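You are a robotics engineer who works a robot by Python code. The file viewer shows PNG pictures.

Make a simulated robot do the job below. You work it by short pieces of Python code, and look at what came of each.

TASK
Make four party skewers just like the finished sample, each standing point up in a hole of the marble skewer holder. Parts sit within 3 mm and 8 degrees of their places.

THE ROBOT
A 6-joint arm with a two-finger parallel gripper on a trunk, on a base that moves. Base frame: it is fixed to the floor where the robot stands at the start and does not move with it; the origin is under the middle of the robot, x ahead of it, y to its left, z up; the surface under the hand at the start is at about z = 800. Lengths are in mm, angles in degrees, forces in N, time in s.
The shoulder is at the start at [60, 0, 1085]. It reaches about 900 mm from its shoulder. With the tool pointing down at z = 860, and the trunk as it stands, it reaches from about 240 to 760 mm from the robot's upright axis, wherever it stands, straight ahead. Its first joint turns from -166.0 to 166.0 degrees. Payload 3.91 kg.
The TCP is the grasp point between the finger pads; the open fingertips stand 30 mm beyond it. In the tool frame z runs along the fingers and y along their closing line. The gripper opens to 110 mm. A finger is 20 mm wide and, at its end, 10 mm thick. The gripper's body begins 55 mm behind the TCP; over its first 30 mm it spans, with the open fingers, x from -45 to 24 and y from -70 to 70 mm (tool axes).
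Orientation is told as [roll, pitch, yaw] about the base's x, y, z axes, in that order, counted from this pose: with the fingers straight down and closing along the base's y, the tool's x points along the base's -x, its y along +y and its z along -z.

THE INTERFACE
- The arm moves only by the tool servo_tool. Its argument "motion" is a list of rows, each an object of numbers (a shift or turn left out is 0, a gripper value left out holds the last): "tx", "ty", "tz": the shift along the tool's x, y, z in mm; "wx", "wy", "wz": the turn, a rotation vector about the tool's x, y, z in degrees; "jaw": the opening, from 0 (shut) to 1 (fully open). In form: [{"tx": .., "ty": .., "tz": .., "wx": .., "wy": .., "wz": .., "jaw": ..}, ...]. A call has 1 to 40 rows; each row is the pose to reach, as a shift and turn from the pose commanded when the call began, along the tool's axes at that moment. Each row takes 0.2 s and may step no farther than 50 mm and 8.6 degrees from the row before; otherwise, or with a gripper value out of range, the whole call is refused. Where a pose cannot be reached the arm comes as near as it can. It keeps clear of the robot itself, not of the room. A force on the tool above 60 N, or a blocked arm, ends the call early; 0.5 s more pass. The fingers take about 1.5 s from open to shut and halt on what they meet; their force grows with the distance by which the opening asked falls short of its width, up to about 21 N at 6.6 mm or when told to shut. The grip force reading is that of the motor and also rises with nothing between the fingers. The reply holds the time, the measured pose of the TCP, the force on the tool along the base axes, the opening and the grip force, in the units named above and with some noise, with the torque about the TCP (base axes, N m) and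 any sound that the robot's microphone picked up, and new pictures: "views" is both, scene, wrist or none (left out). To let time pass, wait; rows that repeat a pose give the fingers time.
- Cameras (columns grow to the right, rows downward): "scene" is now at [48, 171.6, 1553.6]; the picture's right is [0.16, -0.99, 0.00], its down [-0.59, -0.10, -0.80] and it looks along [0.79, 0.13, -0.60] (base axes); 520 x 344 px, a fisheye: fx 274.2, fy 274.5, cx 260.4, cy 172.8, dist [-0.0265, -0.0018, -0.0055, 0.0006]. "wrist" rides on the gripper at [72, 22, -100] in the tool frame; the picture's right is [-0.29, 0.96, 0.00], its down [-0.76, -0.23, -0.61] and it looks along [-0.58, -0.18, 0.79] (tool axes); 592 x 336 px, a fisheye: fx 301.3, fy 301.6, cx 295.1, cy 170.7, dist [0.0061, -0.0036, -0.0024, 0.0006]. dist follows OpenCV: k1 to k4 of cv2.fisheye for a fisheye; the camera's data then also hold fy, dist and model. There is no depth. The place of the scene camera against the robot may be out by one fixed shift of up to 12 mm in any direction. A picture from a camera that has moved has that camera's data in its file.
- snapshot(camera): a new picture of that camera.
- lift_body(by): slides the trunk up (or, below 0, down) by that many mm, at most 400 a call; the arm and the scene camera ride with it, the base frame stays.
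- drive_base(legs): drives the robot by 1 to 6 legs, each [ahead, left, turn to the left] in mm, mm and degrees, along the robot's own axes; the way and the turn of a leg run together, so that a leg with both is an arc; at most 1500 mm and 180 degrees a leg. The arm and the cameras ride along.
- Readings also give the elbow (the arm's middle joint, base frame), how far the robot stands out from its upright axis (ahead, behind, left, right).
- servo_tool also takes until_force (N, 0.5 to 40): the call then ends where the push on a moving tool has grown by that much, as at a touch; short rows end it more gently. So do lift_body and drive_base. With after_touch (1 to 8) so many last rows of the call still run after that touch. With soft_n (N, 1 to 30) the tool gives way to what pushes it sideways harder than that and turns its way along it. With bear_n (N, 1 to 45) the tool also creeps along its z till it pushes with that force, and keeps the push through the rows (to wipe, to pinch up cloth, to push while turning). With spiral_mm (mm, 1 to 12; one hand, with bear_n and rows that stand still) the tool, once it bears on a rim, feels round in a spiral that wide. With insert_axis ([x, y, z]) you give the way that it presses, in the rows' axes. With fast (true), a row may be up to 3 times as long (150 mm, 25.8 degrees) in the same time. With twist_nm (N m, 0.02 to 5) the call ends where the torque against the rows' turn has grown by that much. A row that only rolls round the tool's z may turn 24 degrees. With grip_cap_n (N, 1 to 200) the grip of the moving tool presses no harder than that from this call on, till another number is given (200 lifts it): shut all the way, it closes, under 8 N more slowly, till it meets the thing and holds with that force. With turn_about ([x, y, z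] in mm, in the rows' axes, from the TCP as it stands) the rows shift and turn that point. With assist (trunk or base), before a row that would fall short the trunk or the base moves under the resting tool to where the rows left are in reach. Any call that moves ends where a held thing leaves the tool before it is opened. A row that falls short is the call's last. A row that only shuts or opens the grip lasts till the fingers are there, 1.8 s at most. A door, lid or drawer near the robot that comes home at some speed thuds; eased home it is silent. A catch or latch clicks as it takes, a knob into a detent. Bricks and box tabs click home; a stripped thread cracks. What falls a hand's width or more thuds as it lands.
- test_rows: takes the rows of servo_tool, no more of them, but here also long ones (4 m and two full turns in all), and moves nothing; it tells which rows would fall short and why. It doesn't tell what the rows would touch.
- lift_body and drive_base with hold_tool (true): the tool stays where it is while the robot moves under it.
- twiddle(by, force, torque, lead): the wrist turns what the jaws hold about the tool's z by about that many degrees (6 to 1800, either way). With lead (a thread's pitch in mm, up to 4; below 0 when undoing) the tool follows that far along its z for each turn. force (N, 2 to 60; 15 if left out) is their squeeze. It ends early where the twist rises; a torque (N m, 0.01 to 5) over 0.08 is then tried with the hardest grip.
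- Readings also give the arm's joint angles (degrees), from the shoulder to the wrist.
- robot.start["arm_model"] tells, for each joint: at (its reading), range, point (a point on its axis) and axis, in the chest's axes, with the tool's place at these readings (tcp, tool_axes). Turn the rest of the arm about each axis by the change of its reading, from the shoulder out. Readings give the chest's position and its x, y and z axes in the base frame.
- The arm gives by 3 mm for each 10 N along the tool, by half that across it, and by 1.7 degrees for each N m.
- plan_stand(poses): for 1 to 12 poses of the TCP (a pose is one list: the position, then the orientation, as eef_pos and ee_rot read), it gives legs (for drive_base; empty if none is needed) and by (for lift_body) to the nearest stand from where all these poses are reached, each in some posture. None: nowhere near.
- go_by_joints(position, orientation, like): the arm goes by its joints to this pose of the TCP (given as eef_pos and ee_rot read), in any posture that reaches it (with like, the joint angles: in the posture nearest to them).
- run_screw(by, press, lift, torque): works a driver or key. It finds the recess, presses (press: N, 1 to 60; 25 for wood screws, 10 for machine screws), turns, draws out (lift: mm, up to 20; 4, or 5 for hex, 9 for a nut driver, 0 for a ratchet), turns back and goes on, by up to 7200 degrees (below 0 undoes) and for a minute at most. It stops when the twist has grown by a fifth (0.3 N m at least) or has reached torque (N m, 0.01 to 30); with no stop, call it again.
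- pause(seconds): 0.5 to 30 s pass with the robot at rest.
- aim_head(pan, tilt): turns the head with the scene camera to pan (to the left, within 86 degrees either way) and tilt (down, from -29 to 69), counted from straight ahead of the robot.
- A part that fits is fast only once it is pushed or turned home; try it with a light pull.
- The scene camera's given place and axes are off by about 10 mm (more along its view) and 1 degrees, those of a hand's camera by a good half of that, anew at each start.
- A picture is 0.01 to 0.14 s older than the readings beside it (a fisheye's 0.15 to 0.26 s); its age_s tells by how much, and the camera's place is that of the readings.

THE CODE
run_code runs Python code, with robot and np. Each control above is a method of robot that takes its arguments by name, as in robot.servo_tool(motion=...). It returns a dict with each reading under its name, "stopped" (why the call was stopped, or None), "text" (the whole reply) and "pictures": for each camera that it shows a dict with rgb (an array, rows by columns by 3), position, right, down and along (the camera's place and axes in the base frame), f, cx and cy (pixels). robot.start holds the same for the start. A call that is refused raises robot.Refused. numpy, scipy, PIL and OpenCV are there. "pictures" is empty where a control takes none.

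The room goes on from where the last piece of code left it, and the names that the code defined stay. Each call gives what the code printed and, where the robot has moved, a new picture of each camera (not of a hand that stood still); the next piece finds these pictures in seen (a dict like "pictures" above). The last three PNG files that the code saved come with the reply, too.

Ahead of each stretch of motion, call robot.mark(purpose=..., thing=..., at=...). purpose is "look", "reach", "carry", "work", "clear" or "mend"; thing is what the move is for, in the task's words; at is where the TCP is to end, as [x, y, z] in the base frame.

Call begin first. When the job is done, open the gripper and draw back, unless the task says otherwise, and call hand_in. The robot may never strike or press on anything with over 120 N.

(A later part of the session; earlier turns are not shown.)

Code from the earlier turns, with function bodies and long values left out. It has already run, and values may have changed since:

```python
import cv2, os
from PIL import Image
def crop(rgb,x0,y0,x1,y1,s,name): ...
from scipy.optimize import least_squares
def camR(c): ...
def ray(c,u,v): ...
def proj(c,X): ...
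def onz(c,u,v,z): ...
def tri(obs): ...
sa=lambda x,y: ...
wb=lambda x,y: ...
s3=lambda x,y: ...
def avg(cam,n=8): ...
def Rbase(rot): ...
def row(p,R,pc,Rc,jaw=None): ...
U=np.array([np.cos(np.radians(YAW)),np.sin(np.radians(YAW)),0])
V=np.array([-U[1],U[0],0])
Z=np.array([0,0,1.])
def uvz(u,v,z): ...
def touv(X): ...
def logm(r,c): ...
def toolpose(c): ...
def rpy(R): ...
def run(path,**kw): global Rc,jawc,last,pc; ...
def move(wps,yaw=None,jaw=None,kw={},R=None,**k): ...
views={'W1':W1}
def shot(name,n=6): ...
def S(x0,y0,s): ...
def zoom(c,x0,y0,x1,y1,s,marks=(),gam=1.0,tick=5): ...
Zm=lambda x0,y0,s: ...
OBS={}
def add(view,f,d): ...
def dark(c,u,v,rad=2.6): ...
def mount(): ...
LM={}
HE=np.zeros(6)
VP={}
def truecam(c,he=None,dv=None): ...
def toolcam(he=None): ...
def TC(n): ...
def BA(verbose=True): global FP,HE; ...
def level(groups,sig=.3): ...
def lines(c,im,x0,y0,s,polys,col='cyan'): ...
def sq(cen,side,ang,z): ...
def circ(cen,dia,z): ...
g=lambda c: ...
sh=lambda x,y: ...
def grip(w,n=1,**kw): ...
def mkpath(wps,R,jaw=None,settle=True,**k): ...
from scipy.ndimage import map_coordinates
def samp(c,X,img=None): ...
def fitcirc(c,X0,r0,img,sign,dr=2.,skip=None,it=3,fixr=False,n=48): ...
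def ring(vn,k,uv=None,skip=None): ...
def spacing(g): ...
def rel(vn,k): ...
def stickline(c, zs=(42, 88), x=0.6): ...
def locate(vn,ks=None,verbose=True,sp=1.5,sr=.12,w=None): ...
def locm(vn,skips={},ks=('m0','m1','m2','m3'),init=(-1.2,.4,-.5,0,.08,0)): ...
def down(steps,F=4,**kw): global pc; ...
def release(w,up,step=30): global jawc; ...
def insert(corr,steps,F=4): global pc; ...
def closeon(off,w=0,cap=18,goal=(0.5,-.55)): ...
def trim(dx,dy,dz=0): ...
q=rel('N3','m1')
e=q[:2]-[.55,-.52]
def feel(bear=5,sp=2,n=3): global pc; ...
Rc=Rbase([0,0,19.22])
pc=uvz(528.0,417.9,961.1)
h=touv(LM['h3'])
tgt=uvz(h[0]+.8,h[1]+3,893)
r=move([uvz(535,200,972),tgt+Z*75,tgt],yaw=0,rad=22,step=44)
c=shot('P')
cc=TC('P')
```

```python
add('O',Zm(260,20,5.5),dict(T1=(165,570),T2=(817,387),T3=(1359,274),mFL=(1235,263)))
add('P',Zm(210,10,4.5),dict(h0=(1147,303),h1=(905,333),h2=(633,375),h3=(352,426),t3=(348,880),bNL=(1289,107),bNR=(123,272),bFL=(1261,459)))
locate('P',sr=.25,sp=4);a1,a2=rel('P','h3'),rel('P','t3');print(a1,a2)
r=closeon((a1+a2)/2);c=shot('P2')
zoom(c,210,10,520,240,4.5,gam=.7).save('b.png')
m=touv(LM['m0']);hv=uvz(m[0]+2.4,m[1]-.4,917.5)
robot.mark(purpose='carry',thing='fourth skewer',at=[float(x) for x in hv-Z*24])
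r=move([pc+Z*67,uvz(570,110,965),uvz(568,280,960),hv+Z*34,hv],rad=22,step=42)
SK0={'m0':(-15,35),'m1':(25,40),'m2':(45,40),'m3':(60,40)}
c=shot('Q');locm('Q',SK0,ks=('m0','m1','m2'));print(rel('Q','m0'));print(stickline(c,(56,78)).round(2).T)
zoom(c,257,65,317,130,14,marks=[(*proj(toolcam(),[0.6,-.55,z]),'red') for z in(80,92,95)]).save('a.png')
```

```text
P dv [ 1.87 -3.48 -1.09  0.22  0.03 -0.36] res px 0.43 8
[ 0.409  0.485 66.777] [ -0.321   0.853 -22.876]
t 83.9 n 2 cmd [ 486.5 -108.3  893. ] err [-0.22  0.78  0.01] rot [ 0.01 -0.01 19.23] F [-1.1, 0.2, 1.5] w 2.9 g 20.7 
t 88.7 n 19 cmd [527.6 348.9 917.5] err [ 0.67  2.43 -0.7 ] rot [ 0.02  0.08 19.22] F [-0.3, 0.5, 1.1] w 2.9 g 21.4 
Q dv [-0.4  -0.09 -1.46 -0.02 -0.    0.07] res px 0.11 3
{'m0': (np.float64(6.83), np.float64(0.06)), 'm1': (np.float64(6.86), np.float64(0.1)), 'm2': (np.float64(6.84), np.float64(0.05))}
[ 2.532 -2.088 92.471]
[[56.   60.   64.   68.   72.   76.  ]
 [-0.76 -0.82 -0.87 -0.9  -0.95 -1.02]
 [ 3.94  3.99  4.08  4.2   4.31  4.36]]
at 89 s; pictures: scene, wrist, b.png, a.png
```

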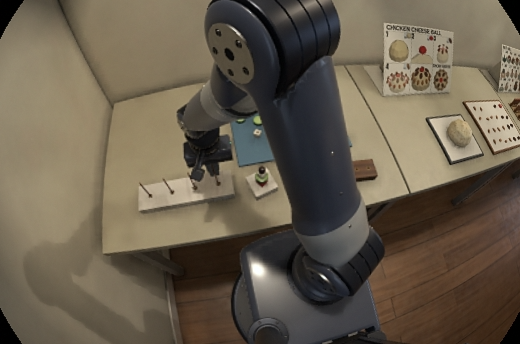

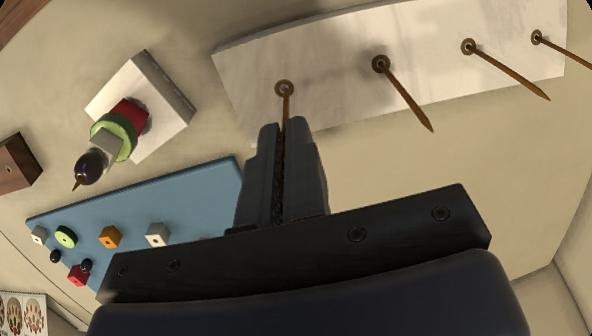

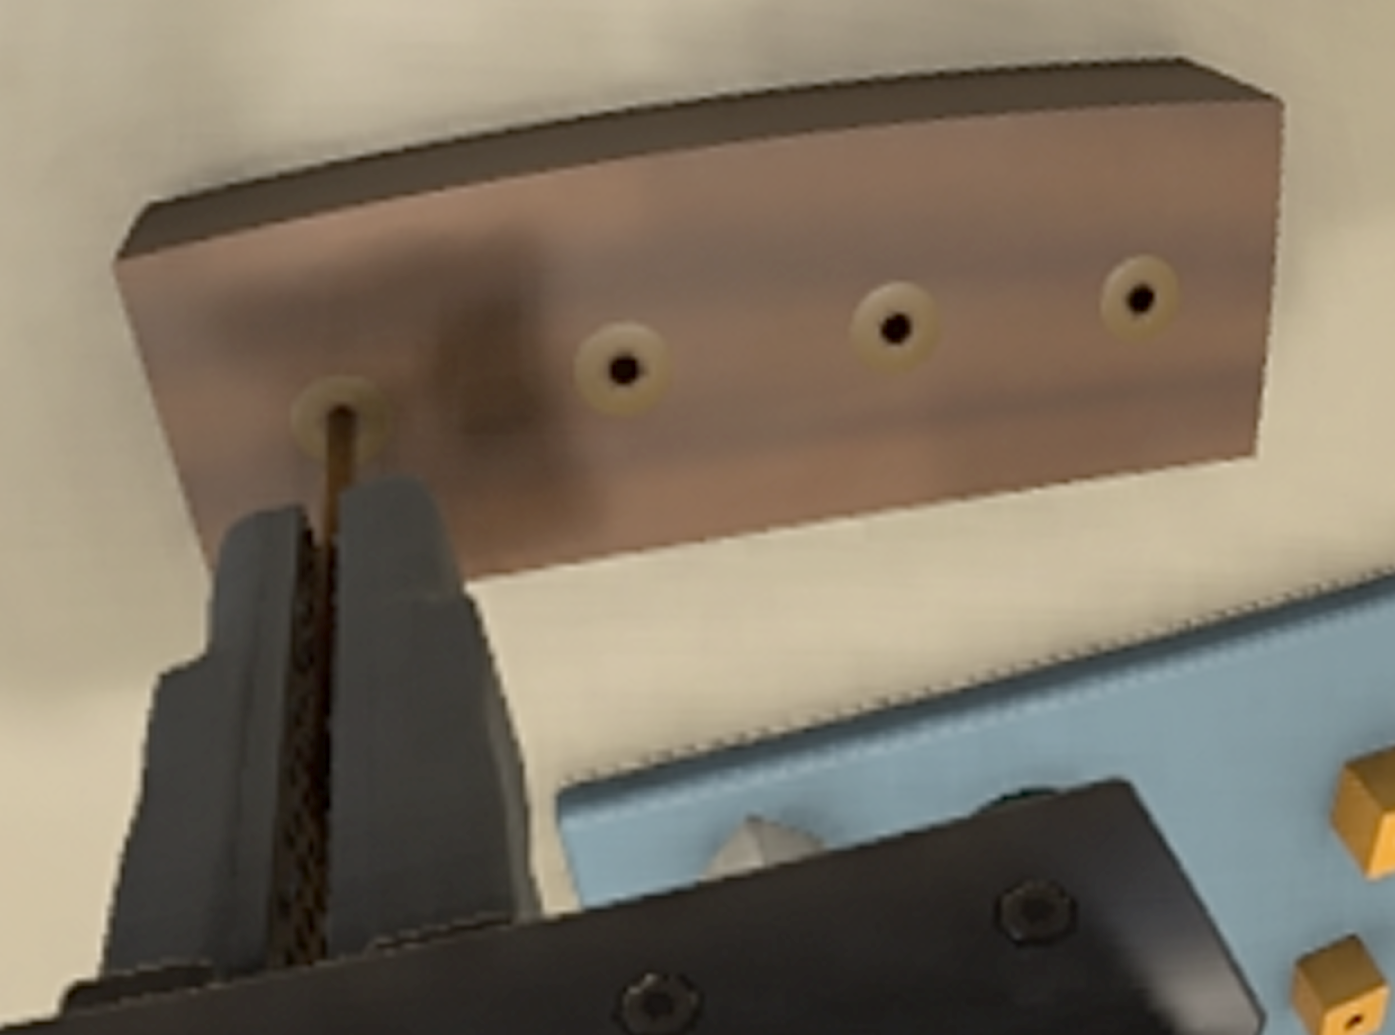

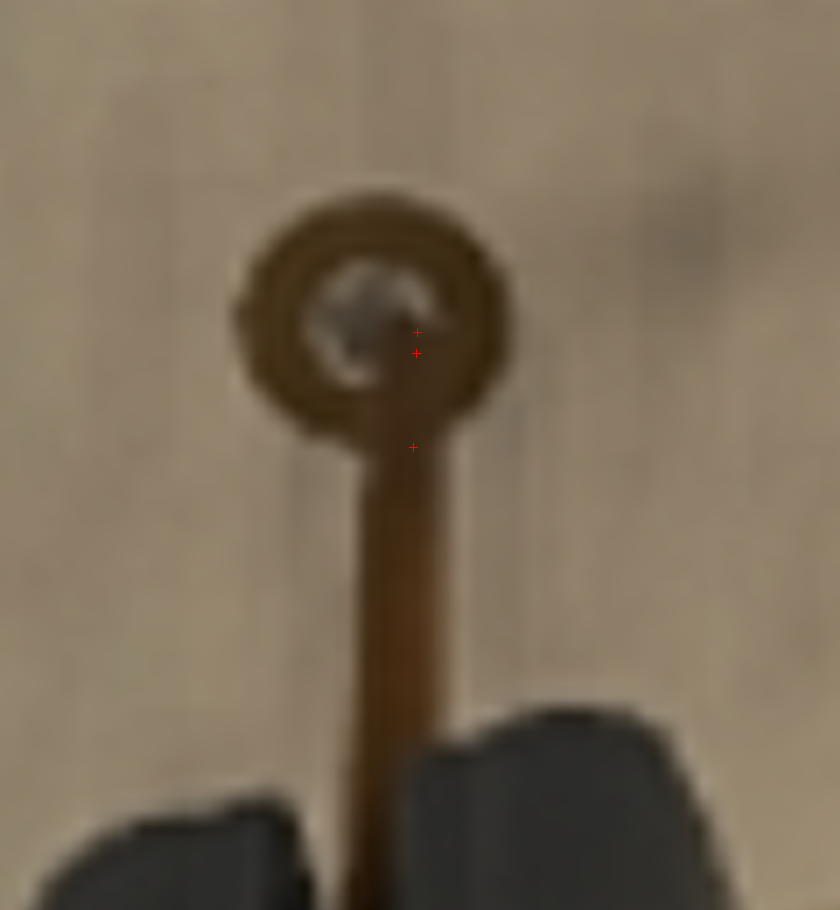

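```python
add('P2',Zm(210,10,4.5),dict(h0=(1140,298),h1=(896,327),h2=(624,369),h3=(342,419),bNL=(1283,101),bNR=(114,262),bFL=(1255,455)))
locate('P2',sr=.25,sp=4);print(rel('P2','h3'))
q=rel('Q','m0');goal=np.array([1.45,-.6]);trim(*(q[:2]-goal),0)
c=shot('Q2');locm('Q2',SK0,ks=('m0','m1','m2'));q=rel('Q2','m0');print(q)
zoom(c,257,65,317,130,12,gam=.8).save('a.png')
```

```text
P2 dv [ 2.21 -4.03 -1.55  0.07 -0.01 -0.15] res px 0.38 7
[ 1.821 -0.566 67.125]
t 89.2 n 2 cmd [526.5 347.4 917.5] err [ 0.55  0.86 -1.48] rot [-0.03 -0.08 19.23] F [-0.9, 0.1, 0.3] w 2.9 g 20.8 
Q2 dv [-0.59  1.29 -0.07  0.01  0.01  0.05] res px 0.08 3
{'m0': (np.float64(6.78), np.float64(0.09)), 'm1': (np.float64(6.84), np.float64(0.06)), 'm2': (np.float64(6.86), np.float64(0.07))}
[ 1.874 -0.368 93.078]
at 89 s; pictures: scene, wrist, a.png
```

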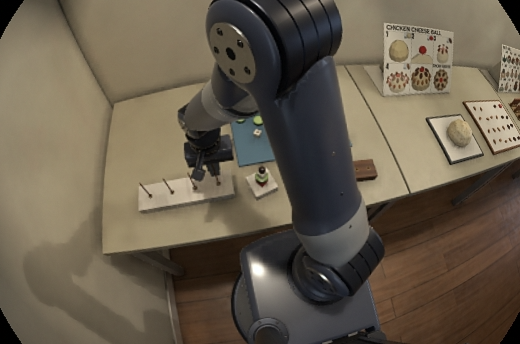

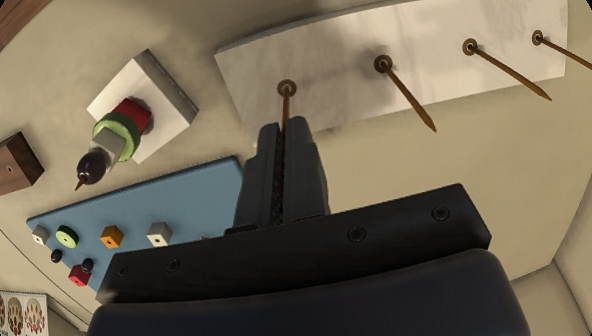

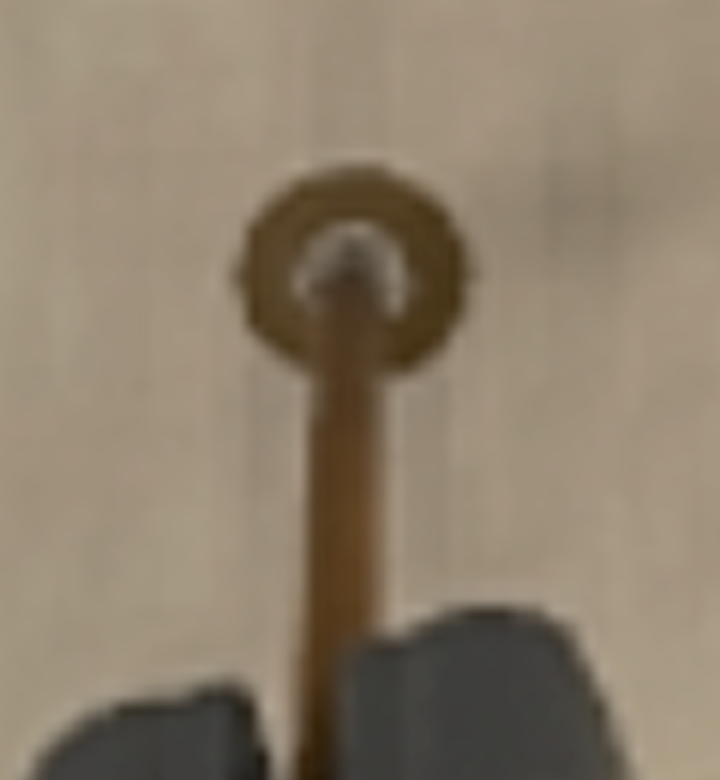

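```python
r=insert([0.1,0.15],[1,1.2,1.5,3,4,4,3,1.5,1.5,1.5,1.5,1.5,1.5,1.5],F=5)
c=shot('Q3');locm('Q3',SK0,ks=('m0','m1','m2'));q=rel('Q3','m0');print(q)
zoom(c,257,65,317,130,12,gam=.8).save('a.png')
```

```text
STOPPED stopped in row 5: the force on the tool changed by as much as was asked; the commanded pose now lies on the row's line, as far along as the tool got
t 90.6 n 14 cmd [527.2 347.4 914.8] err [0. 0. 0.] rot [-0.11  0.07 19.24] F [0.5, 0.5, 2.6] w 2.9 g 20.8 
z 914.8
Q3 dv [-1.13  0.64 -0.81  0.04  0.02 -0.01] res px 0.14 3
{'m0': (np.float64(6.91), np.float64(0.11)), 'm1': (np.float64(6.89), np.float64(0.06)), 'm2': (np.float64(6.83), np.float64(0.07))}
[ 0.991  1.023 91.17 ]
at 91 s; pictures: scene, wrist, a.png
```

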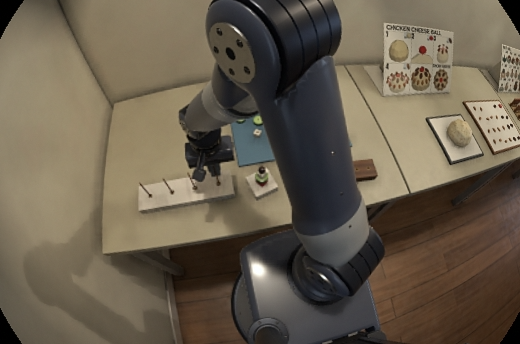

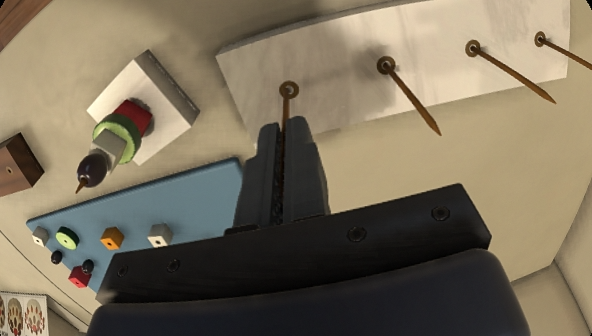

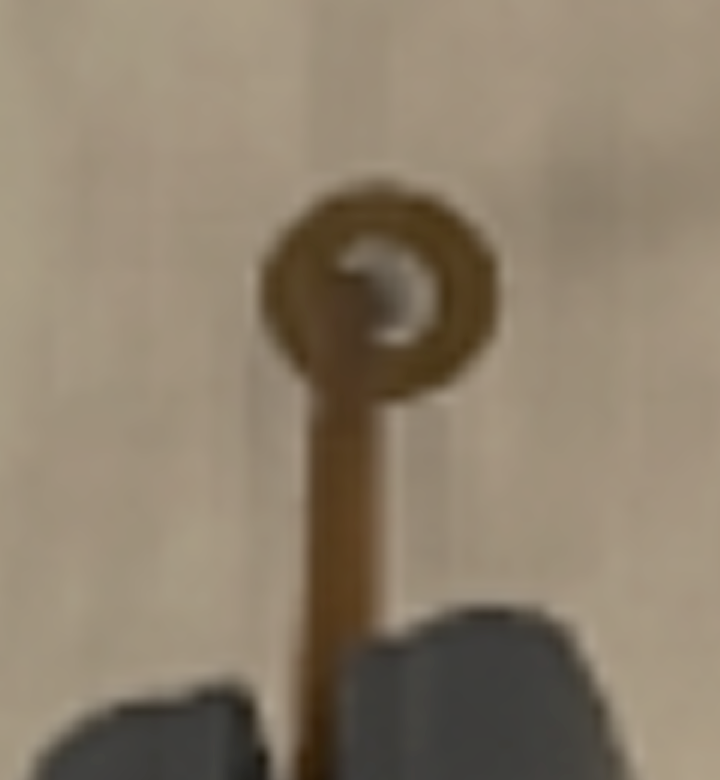

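```python
robot.mark(purpose='mend',thing='fourth skewer',at=[float(x) for x in pc-Z*22])
goal=np.array([1.7,-.58]);trim(*(q[:2]-goal),0.9)
c=shot('Q4');locm('Q4',SK0,ks=('m0','m1','m2'));q=rel('Q4','m0');print(q)
e=q[:2]-goal
if np.hypot(*e)<.8:
    robot.mark(purpose='carry',thing='fourth skewer',at=[float(x) for x in pc-Z*23])
    r=insert(e*.7,[.6,1,1.2,1.5,3,4,4,3,1.5,1.5,1.5,1.5,1.5,1.5],F=5)
    c=shot('Q5');locm('Q5',SK0,ks=('m0','m1','m2'));q=rel('Q5','m0');print(q)
zoom(c,257,65,317,130,12,gam=.8).save('a.png')
```

```text
t 91.4 n 2 cmd [527.1 349.2 915.7] err [ 1.05  2.83 -0.28] rot [-0.09 -0.01 19.31] F [0.5, 0.5, -0.8] w 2.9 g 20.8 
Q4 dv [-1.58 -1.92 -0.7  -0.    0.02 -0.03] res px 0.07 3
{'m0': (np.float64(6.87), np.float64(0.06)), 'm1': (np.float64(6.88), np.float64(0.06)), 'm2': (np.float64(6.84), np.float64(0.06))}
[ 0.826 -1.282 91.875]
at 91 s; pictures: scene, wrist, a.png
```

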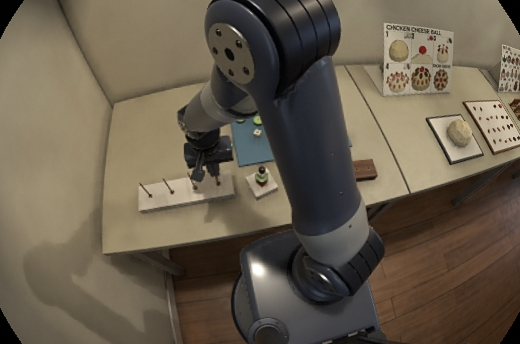

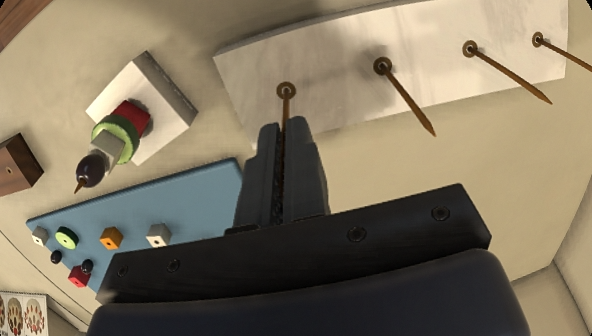

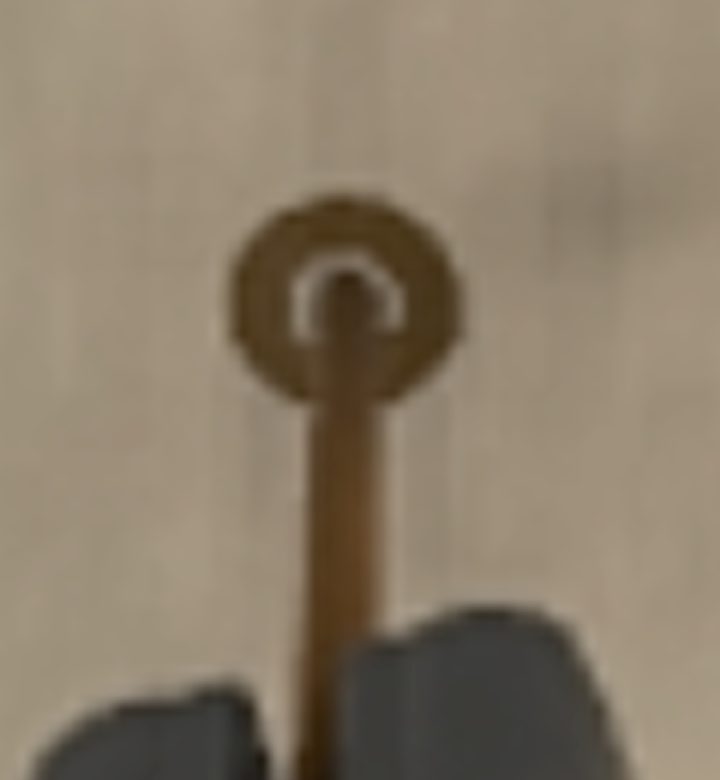

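```python
robot.mark(purpose='carry',thing='fourth skewer',at=[float(x) for x in pc-Z*23])
p0_=pc+Rc@np.array([-.7,-.35,0]);p0_[2]=pc[2]
path=[(p0_-Z*.6,Rc.copy(),None)]
for i in range(6):
    t=np.radians(60*i);path.append((p0_+.6*(np.cos(t)*U+np.sin(t)*V)-Z*(1.2+.2*i),Rc.copy(),None))
for d in 2.2+np.cumsum([.8,1.5,3,4,4,3,1.5,1.5,1.5,1.5,1.5]):path.append((p0_-Z*d,Rc.copy(),None))
r=run(path,until_force=7)
if r['stopped']:pc=np.array([p0_[0],p0_[1],(pc[2]+r['eef_pos'][2])/2])
c=shot('Q5');locm('Q5',SK0,ks=('m0','m1','m2'));q=rel('Q5','m0');print(q)
zoom(c,257,65,317,130,12,gam=.8).save('a.png')
```

```text
STOPPED stopped in row 18: the force on the tool changed by as much as was asked; the commanded pose now lies on the row's line, as far along as the tool got
t 95.8 n 18 cmd [528.3 351.1 892.3] err [0. 0. 0.] rot [-0.03 -0.03 19.27] F [0.1, -0.2, 1.5] w 3.0 g 20.7 
Q5 dv [-0.54 -1.16 -0.42  0.01  0.01  0.  ] res px 0.09 3
{'m0': (np.float64(6.86), np.float64(0.07)), 'm1': (np.float64(6.85), np.float64(0.06)), 'm2': (np.float64(6.89), np.float64(0.05))}
[ 2.24  -0.917 68.963]
at 96 s; pictures: scene, wrist, a.png
```

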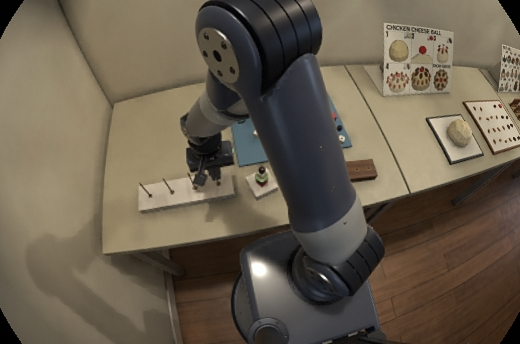

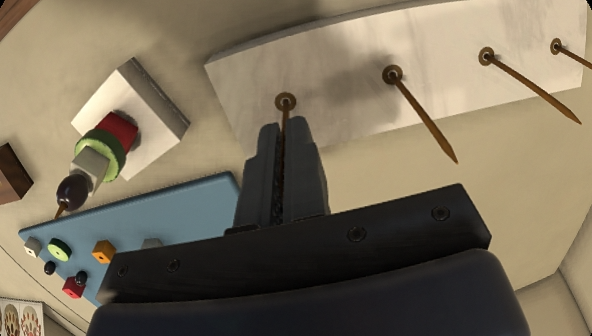

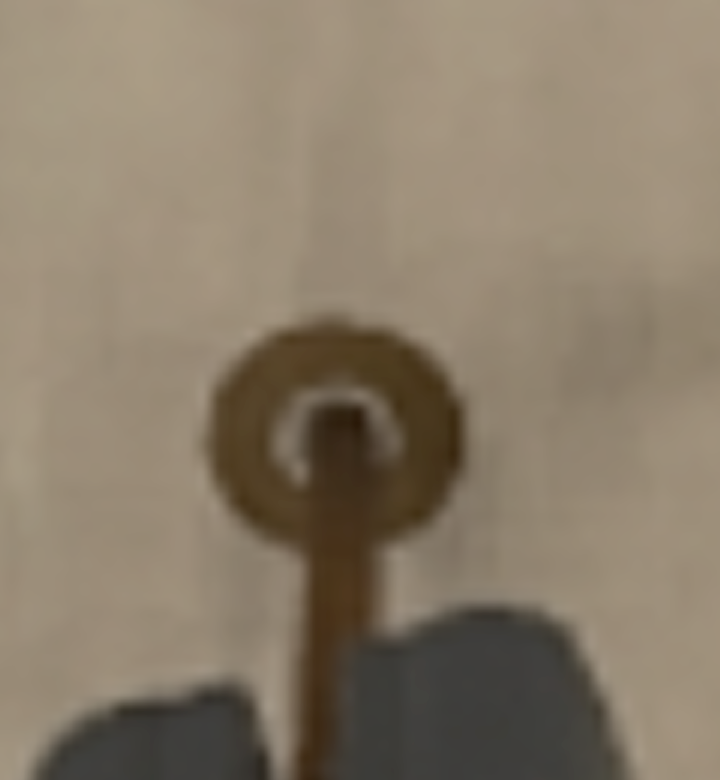

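```python
robot.mark(purpose='clear',thing='fourth skewer',at=[float(x) for x in pc+Z*68])
r=run(release(19,68))
c=shot('R');locm('R',SK0)
zoom(c,260,0,592,140,4.5).save('a.png')
zoom(views['Q'],350,10,592,150,6).save('b.png')
zoom(views['Q5'],350,20,592,175,6).save('c.png')
```

```text
t 97.3 n 5 cmd [527.8 348.8 960.9] err [-0.17  2.67 -0.66] rot [-0.09  0.01 19.21] F [0.9, 0.0, -0.9] w 18.9 g 0.0 
R dv [-0.2  -0.49 -0.12  0.01  0.01  0.03] res px 0.1 4
{'m0': (np.float64(6.85), np.float64(0.07)), 'm1': (np.float64(6.9), np.float64(0.07)), 'm2': (np.float64(6.86), np.float64(0.04)), 'm3': (np.float64(6.87), np.float64(0.05))}
at 97 s; pictures: scene, wrist, a.png, b.png, c.png
```

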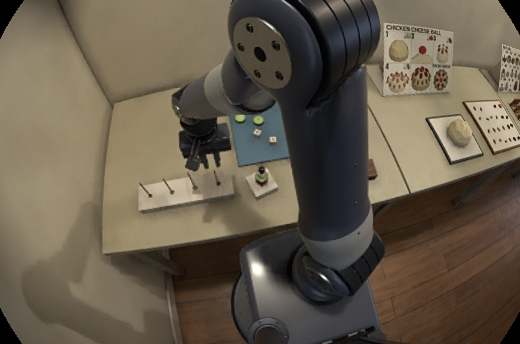

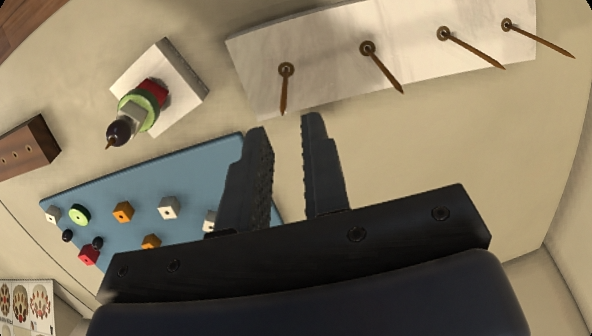

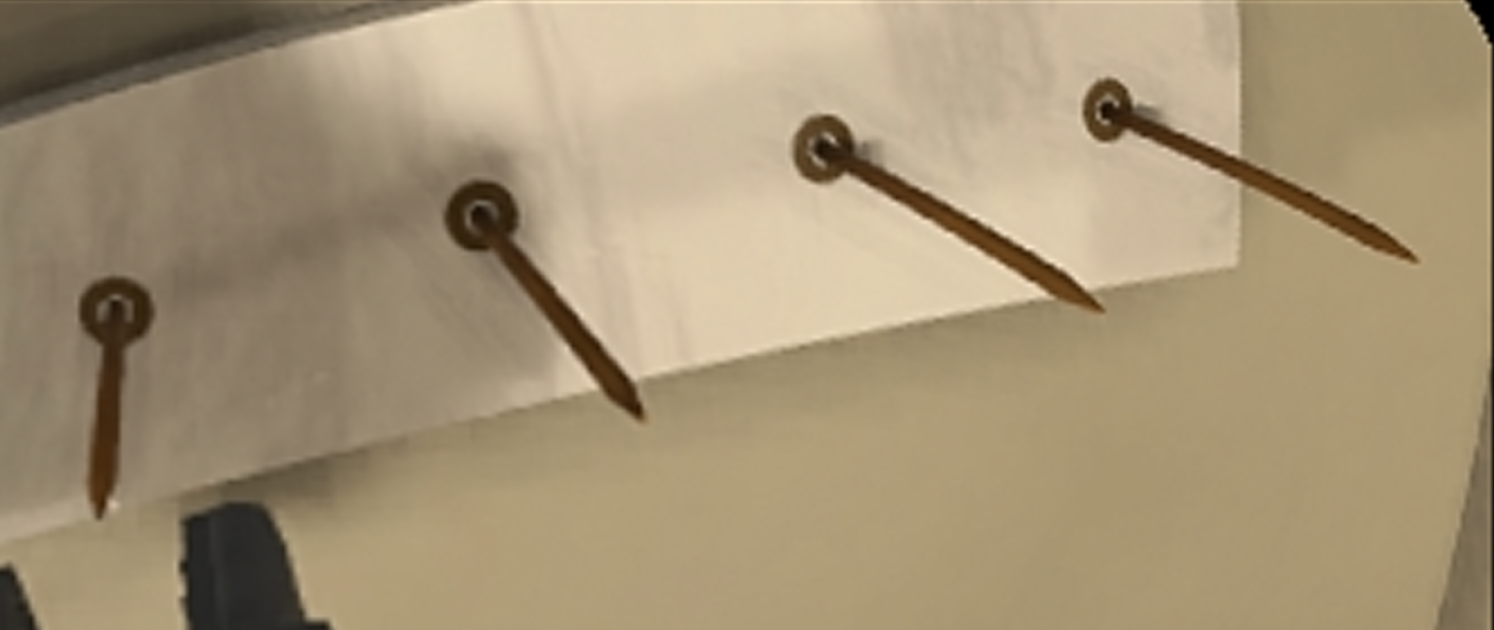

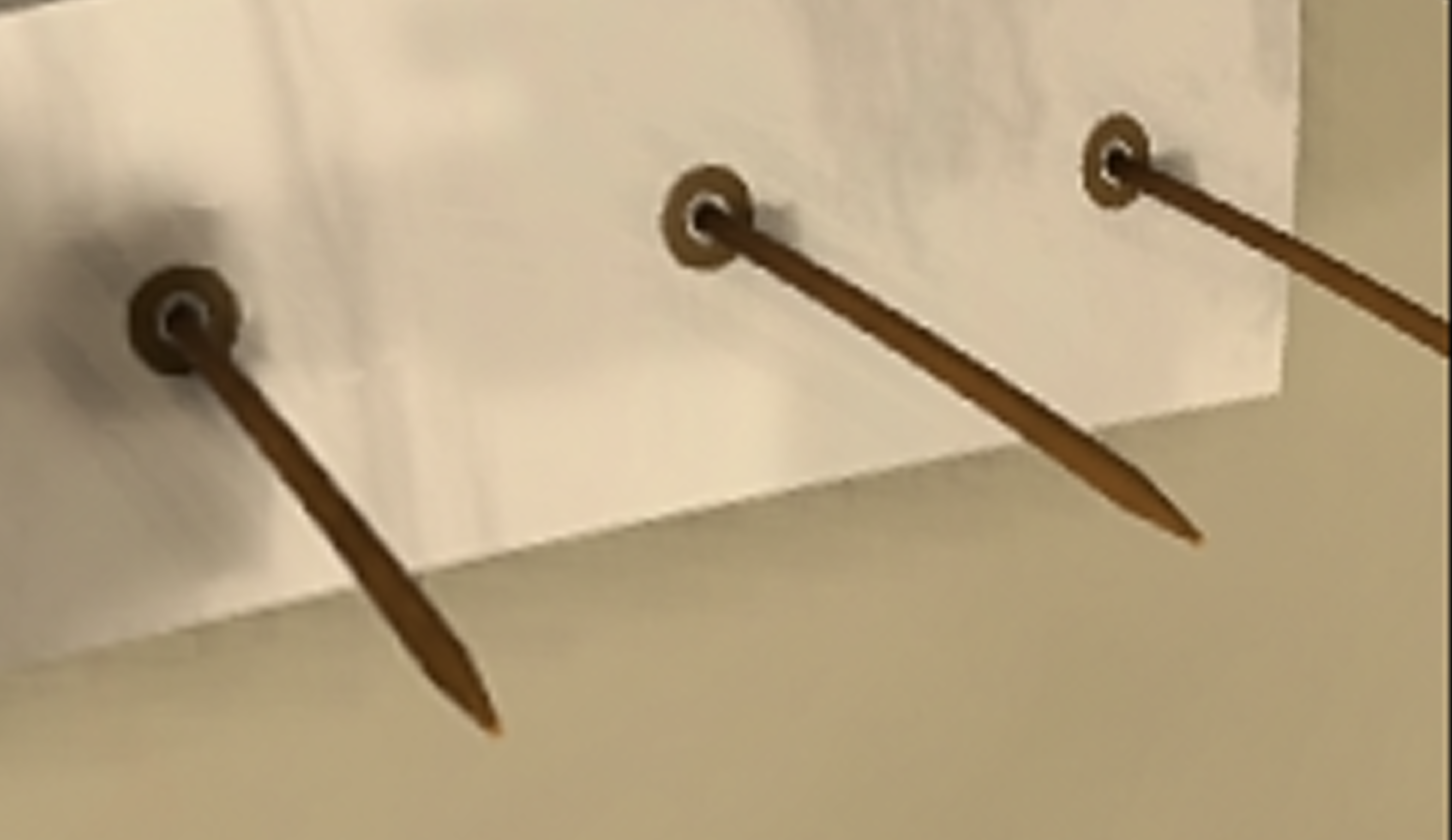

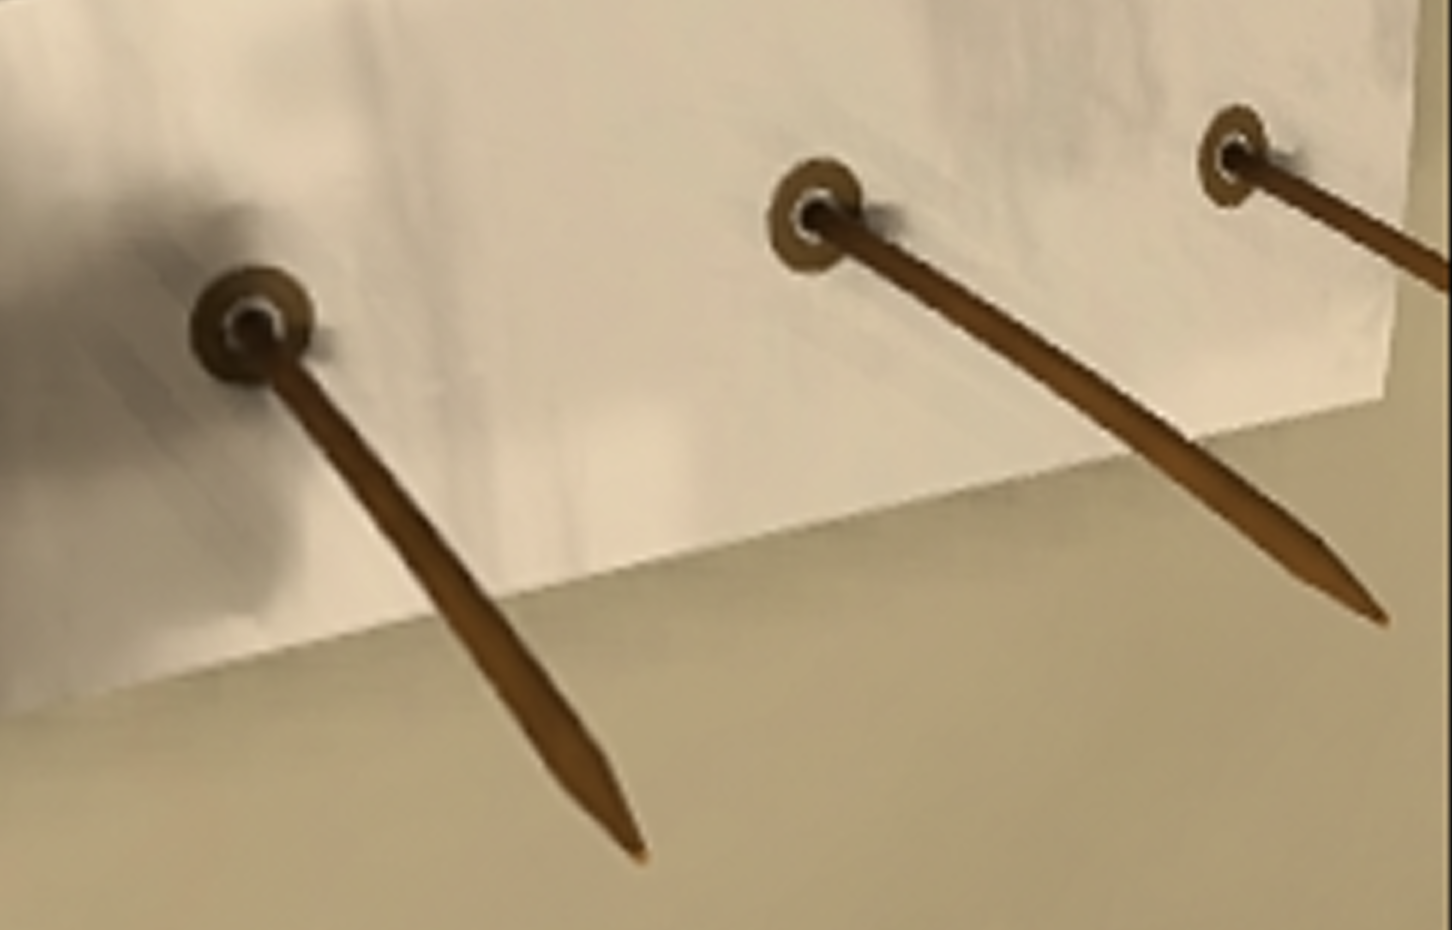

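```python
add('R',Zm(260,0,4.5),dict(T0=(99,522),T1=(646,424),T2=(1108,313),T3=(1422,263),mFL=(1240,264)))
add('Q',Zm(350,10,6),dict(T1=(499,739),T2=(1204,544),mFL=(1282,393)))
add('Q5',Zm(350,20,6),dict(T1=(646,863),T2=(1391,626),mFL=(1384,398)))
OBS.pop(('J','T3'))
for v in('R','O','Q'):
    cc=TC(v)
    for k in('w2','o1','c1','w1')+(('w3',) if v=='O' else ()):
        p=proj(cc,LM[k]);q=dark(views[v],*p,rad=1.9)
        if np.hypot(*(q-p))<1.5:OBS[(v,k)]=q
# views in which the wooden block may have been nudged are left out of the fit
BAK=dict(OBS)
for kk in list(OBS):
    if kk[0] in('I2','M','M2','P','P2','N4','K2','N2','N3','Q2','Q3','Q4','K3'):OBS.pop(kk)
BA()
for k in sorted(LM):
    if k[0] in'Tmrcw' or k=='st':print(k,touv(LM[k]).round(1),end='; ')
print('T0',touv(onz(TC('R'),*OBS[('R','T0')],LM['T1'][2])))
def top(c,u0,u1,v0,v1,z,s):
    uu=u1-np.arange(int((u1-u0)*s))/s;vv=v1-np.arange(int((v1-v0)*s))/s
    X=uu[:,None,None]*U+vv[None,:,None]*V+z*Z;q=proj(c,X).astype(np.float32)
    return cv2.remap(c['rgb'],q[...,0],q[...,1],cv2.INTER_CUBIC)
Image.fromarray(top(TC('W1'),570,900,-110,290,828,3)).save('a.png')
Image.fromarray(top(TC('W0'),570,900,-110,290,828,3)).save('b.png')
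```

```text
fing [[-0.3, 0.2], [-0.9, -1.1], [-0.2, -0.1], [0.1, -2.2], [0.8, -0.4], [0.7, 1.0], [-0.9, 0.0], [1.0, -0.1], [0.8, 1.6], [-1.4, 0.4]]
A [ 1.91  0.82  1.55 -0.   -0.16  0.07] rms 0.18 {'sb': [0.2, -0.8]}
B [-0.94  0.44  0.04  0.17  0.1  -0.  ] rms 0.17 {}
C2 [ 0.42  0.7   0.07  0.09 -0.1   0.09] rms 0.16 {'wB': [-0.5, -0.5]}
D [0.25 0.28 1.85 0.01 0.08 0.05] rms 0.14 {}
E [-0.13 -0.32 -0.59 -0.03  0.08 -0.02] rms 0.13 {}
F [-0.27  0.32  0.86 -0.04 -0.01  0.  ] rms 0.05 {}
G [ 0.29 -0.11  0.   -0.   -0.01  0.04] rms 0.06 {}
H [-1.95  0.38 -0.5   0.03  0.07 -0.07] rms 0.08 {}
I [-0.34 -0.34 -0.62 -0.01  0.06 -0.23] rms 0.13 {}
J [ 0.12  0.93 -0.59  0.03 -0.   -0.01] rms 0.05 {}
K [ 0.35  0.51  0.24  0.02 -0.01 -0.02] rms 0.05 {}
L [-0.37 -0.28  0.73 -0.03 -0.06 -0.04] rms 0.15 {}
N [-1.23  0.36 -0.97 -0.01  0.02 -0.  ] rms 0.05 {}
O [ 0.4  -0.09 -0.26  0.05 -0.06 -0.01] rms 0.11 {}
Q [ 0.12 -0.22 -0.74 -0.1  -0.    0.06] rms 0.12 {}
Q5 [ 0.14 -1.38  0.46 -0.07  0.12  0.01] rms 0.08 {}
R [ 0.35 -0.64 -0.09  0.02 -0.06  0.05] rms 0.13 {}
W0 [ 2.53  1.33 -0.57 -0.   -0.03  0.15] rms 0.08 {}
W1 [ 0.49 -2.49 -0.2  -0.04 -0.01 -0.09] rms 0.10 {}
HE [ 4.102  3.538 -6.564 -0.647  0.012 -0.484] sd [0.428 0.218 0.536 0.057 0.136 0.072] FP [ 9.193 30.029]
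T1 [528.6 418.9 915.1]; T2 [525.9 489.4 915.3]; T3 [525.6 558.6 915.4]; c1 [621.7  -3.7 819.4]; c2 [734.6 189.8 819.4]; c3 [757.7 248.1 819.5]; c4 [781.6 -13.8 819.5]; m0 [525.5 348.8 823.9]; m1 [525.3 418.7 823.8]; m2 [525.1 488.7 823.8]; m3 [524.9 558.7 823.7]; mFL [564.3 598.7 824. ]; mFR [565.7 309.6 823.4]; mNL [484.9 598.9 823.4]; mNR [486.1 309.  823.5]; mNRb [485.8 309.2 796.5]; r1 [831.6 233.  833.5]; r2 [850.8 180.5 833.5]; r4 [699.1 -56.9 833.5]; rA [489.4 228.9 824.4]; rB [503.8 208.8 824.9]; st [506.6 226.2 915.7]; w1 [605.  -58.4 827.2]; w2 [642.  161.8 827.2]; w3 [679.4 204.4 827.3]; w4 [802.3 146.2 827.2]; wA [493.3 228.3 863.7]; wB [504.8 213.1 863.1]; T0 [523.472 349.167 915.111]
at 97 s; pictures: a.png, b.png
```

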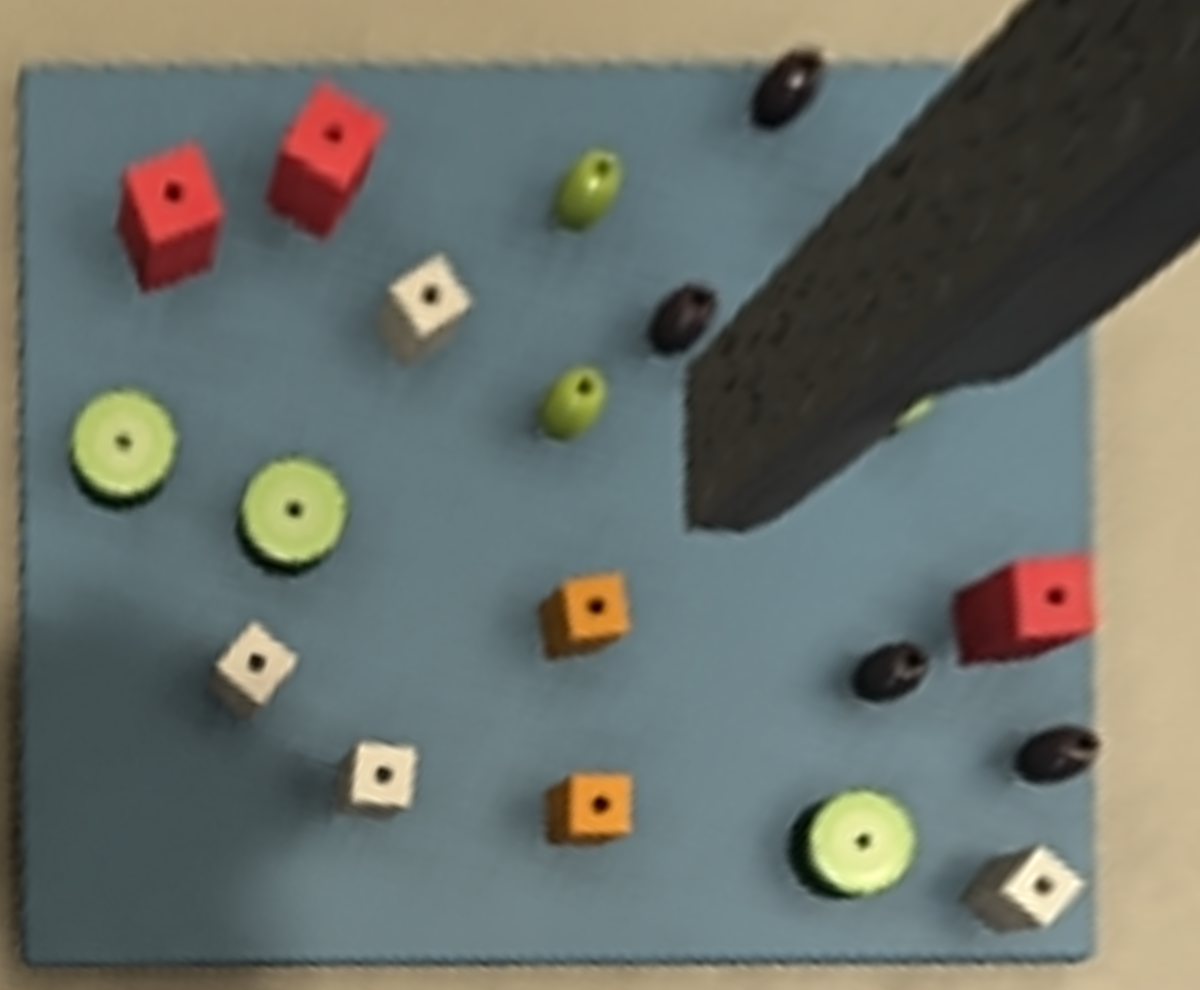

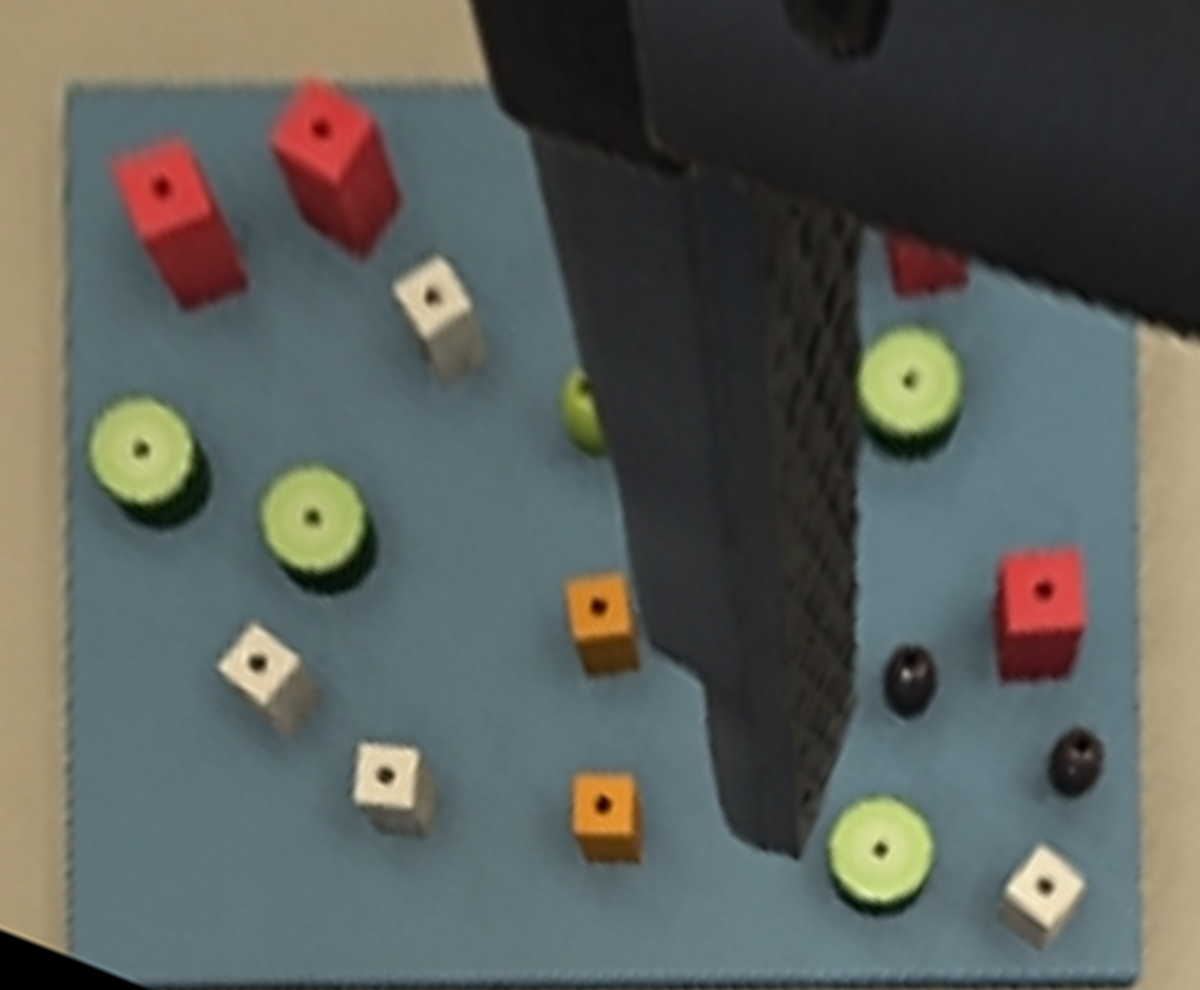

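```python
from scipy.ndimage import gaussian_filter,gaussian_filter1d
def pix(img,q): return map_coordinates(img,[q[...,1],q[...,0]],order=1,mode='nearest')
def edgepts(c,segs,img,rng=4.,minG=3.,sp=5):
    out=[]
    for A_,B_,inn,sg in segs:
        L=np.linalg.norm(B_-A_);t=np.arange(4,L-3.9,sp)/L;X=A_+t[:,None]*(B_-A_);dirn=(B_-A_)/L
        q=proj(c,X);tq=proj(c,X+dirn)-q;tq/=np.linalg.norm(tq,axis=1)[:,None];n=np.c_[-tq[:,1],tq[:,0]]
        n*=np.sign((n*(proj(c,X+(inn-X)*.02)-q)).sum(1))[:,None]   # points inward
        s=np.arange(-rng-2,rng+2.01,.25)
        for Xi,qi,ni,ti in zip(X,q,n,tq):
            if not(4<qi[0]<587 and 4<qi[1]<331):continue
            Q_=qi+s[:,None]*ni;pr=np.mean([pix(img,Q_+ti*k) for k in(-2,-1,0,1,2)],0)
            g=np.gradient(gaussian_filter1d(pr,2))*4*sg;j=np.argmax(g[8:-8])+8
            if g[j]<minG or j<=8 or j>=len(s)-9:continue
            w=np.clip(g-.5*g[j],0,None)*(np.abs(s-s[j])<1.6);so=(w*s).sum()/w.sum()
            ci=np.array([pix(c['rgb'][...,k].astype(float),(qi+(so+3)*ni)[None])[0] for k in range(3)])
            co=np.array([pix(c['rgb'][...,k].astype(float),(qi+(so-3)*ni)[None])[0] for k in range(3)])
            out.append((Xi,qi+so*ni,ni,ci,co))
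    return out
def rectsegs(Pn,sg=1):
    cen=np.mean(Pn,0);return [(Pn[i],Pn[(i+1)%4],cen,sg) for i in range(4)]
MAR=np.array([LM[k] for k in('mNR','mNL','mFL','mFR')]);MAR[:,2]=823.6
STD=np.array([LM[k] for k in('sa','sb','sc','sd')]);STD[:,2]=823.6
def whitish(c): return c[2]>0.68*c[0] and c[1]>.8*c[0] and c[1]<1.03*c[0] and c[0]>70
def marblepts(c,rng):
    img=c['rgb'][...,2].astype(float)
    return [e for e in edgepts(c,rectsegs(MAR)+rectsegs(STD),img,rng) if whitish(e[3]) and e[4][0]>55 and e[4][1]>.72*e[4][0] and e[4][1]<1.05*e[4][0] and e[4][2]>.5*e[4][0]]
def eloc(vn,getpts=None,pts=(),sp=1.5,sr=.12,init=None,verbose=True):
    getpts=marblepts if getpts is None else getpts
    VP[vn]=np.zeros(6) if init is None else np.array(init,float)
    for rng in(7,4,2.5):
        E_=getpts(TC(vn),rng);X=np.array([e[0] for e in E_]);q=np.array([e[1] for e in E_]);n=np.array([e[2] for e in E_])
        def f(dv):
            c=truecam(views[vn],HE,dv);o=[dv[:3]/sp,dv[3:]/sr,((proj(c,X)-q)*n).sum(1)/.5]
            for k in pts:o.append((proj(c,LM[k])-OBS[(vn,k)])/.2)
            return np.concatenate(o)
        s=least_squares(f,VP[vn],loss='cauchy',f_scale=2. if rng>5 else 1.2);VP[vn]=s.x
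    e=s.fun[6:6+len(X)]*.5;sd=np.sqrt(np.diag(np.linalg.pinv(s.jac.T@s.jac)))
    views[vn]['_E']=E_
    if verbose:print(vn,'dv',s.x.round(2),'sd',sd[:3].round(2),'n',len(X),'inl',(np.abs(e)<.6).sum(),'med',np.median(np.abs(e)).round(2))
    return E_
def findtip(vn,i,guess=None,show=False):
    c=TC(vn);base=LM['m%d'%i];T=LM['T%d'%i] if guess is None else guess
    img=c['rgb'].astype(float);g=img[...,1]*.5+img[...,2]*.5
    def model(p,xx,yy,scale,Lc):
        d=np.array([np.cos(p[2]),np.sin(p[2])]);s_=(xx-p[0])*d[0]+(yy-p[1])*d[1];t_=-(xx-p[0])*d[1]+(yy-p[1])*d[0]
        hw=np.clip(.25+s_/Lc*1.5,0.25,1.75)*scale
        return np.clip((hw-np.abs(t_))/1.2+.5,0,1)*np.clip(s_/1.2+.5,0,1)
    q=proj(c,T);q2=proj(c,T+(base-T)*.1);ang=np.arctan2(*(q2-q)[::-1]);scale=301/np.linalg.norm(T-c['position'])
    v_=T-c['position'];sn=np.hypot(*v_[:2])/np.linalg.norm(v_);Lc=max(8*scale*sn,1.75*scale*1.3)
    best=None;R_=int(8*scale)
    yy,xx=np.mgrid[int(q[1])-R_-10:int(q[1])+R_+11,int(q[0])-R_-10:int(q[0])+R_+11]
    ok=(xx>=0)&(xx<592)&(yy>=0)&(yy<336);xx,yy=xx[ok],yy[ok];gv=g[yy,xx];col=img[yy,xx]
    brown=(col[:,0]>1.25*col[:,1])&(col[:,1]>1.15*col[:,2])&(col[:,2]<.5*col[:,0])
    for dx in np.arange(-9,9.1,1):
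        for dy in np.arange(-9,9.1,1):
            p=[q[0]+dx,q[1]+dy,ang];w=np.hypot(xx-p[0],yy-p[1])<R_;sc=np.abs(model(p,xx[w],yy[w],scale,Lc)-brown[w]).sum()/max(w.sum(),1)+.0002*np.hypot(dx,dy)
            if best is None or sc<best[0]:best=(sc,p)
    p=np.array(best[1]);w=np.hypot(xx-p[0],yy-p[1])<R_;x_,y_,gv=xx[w],yy[w],gv[w]
    mm=model(p,x_,y_,scale,Lc);bg0=np.median(gv[mm<.1]);fg0=np.median(gv[mm>.9]) if (mm>.9).any() else 30
    def f(z):
        m_=model(z,x_,y_,scale,Lc);return (m_*z[3]+(1-m_)*(z[4]+z[5]*(x_-p[0])+z[6]*(y_-p[1]))-gv)/10
    s=least_squares(f,[*p,fg0,bg0,0,0],loss='cauchy',x_scale=[1,1,.1,10,10,1,1]);return s.x[:2],best[0]
TZ=915.2
LM['T0']=onz(TC('R'),*OBS[('R','T0')],TZ)
for v in('R','O','L','H','Q'):
    old=VP[v].copy();eloc(v);print('   diff to rings',touv(VP[v][:3]-old[:3]).round(2),(VP[v][3:]-old[3:]).round(2));VP[v]=old
    for i in range(4):
        if (v,'T%d'%i) in OBS:
            q,sc=findtip(v,i);print('   tip',i,(q-OBS[(v,'T%d'%i)]).round(2),round(sc,3),touv(onz(TC(v),*q,TZ)).round(1))
zoom(views['R'],0,0,592,240,2.5,marks=[e[1] for e in views['R']['_E']]).save('a.png')
cw=TC('W1');print('wall',touv(onz(cw,545,166,796.5)),touv(onz(cw,492,176,796.5)),touv(onz(TC('E'),490,150,796.5)))
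```

```text
R dv [ 0.33 -0.28  0.46 -0.05 -0.    0.09] sd [0.28 0.31 0.23] n 137 inl 137 med 0.1
   diff to rings [0.09 0.35 0.55] [-0.06  0.05  0.04]
   tip 0 [ 0.04 -1.47] 0.02 [522.6 349.5 915.2]
   tip 1 [-0.65 -1.08] 0.018 [527.8 418.5 915.2]
   tip 2 [-1.08 -0.46] 0.022 [525.5 488.9 915.2]
   tip 3 [-0.94 -0.37] 0.027 [525.4 557.7 915.2]
O dv [ 0.51  0.62 -0.11 -0.08  0.01 -0.01] sd [0.27 0.37 0.14] n 156 inl 156 med 0.07
   diff to rings [0.34 0.64 0.15] [-0.13  0.07 -0.  ]
   tip 1 [-0.14 -1.06] 0.021 [527.9 419.  915.2]
   tip 2 [-0.55 -0.59] 0.021 [525.7 489.2 915.2]
   tip 3 [-0.78 -0.71] 0.025 [525.  557.9 915.2]
L dv [-0.17  0.38  0.5  -0.09  0.02 -0.03] sd [0.27 0.35 0.23] n 174 inl 174 med 0.05
   diff to rings [ 0.41  0.55 -0.23] [-0.06  0.08  0.  ]
   tip 2 [ 0.22 -0.85] 0.022 [525.4 489.5 915.2]
   tip 3 [-0.63 -1.15] 0.023 [525.  558.5 915.2]
H dv [-1.89  0.74 -1.2  -0.04  0.05 -0.07] sd [0.29 0.25 0.37] n 181 inl 181 med 0.05
   diff to rings [ 0.18  0.32 -0.7 ] [-0.07 -0.02  0.  ]
   tip 3 [-0.08 -1.01] 0.026 [525.1 558.7 915.2]
Q dv [ 0.09  0.11 -0.68 -0.16 -0.    0.05] sd [0.19 0.26 0.19] n 135 inl 133 med 0.1
   diff to rings [0.08 0.32 0.06] [-0.06 -0.   -0.01]
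   tip 1 [-0.4  -1.18] 0.017 [527.9 418.8 915.2]
   tip 2 [-0.14 -0.13] 0.015 [525.8 489.1 915.2]
wall [989.325 753.001 796.5  ] [970.161 593.384 796.5  ] [656.837 753.293 796.5  ]
at 97 s; pictures: a.png
```

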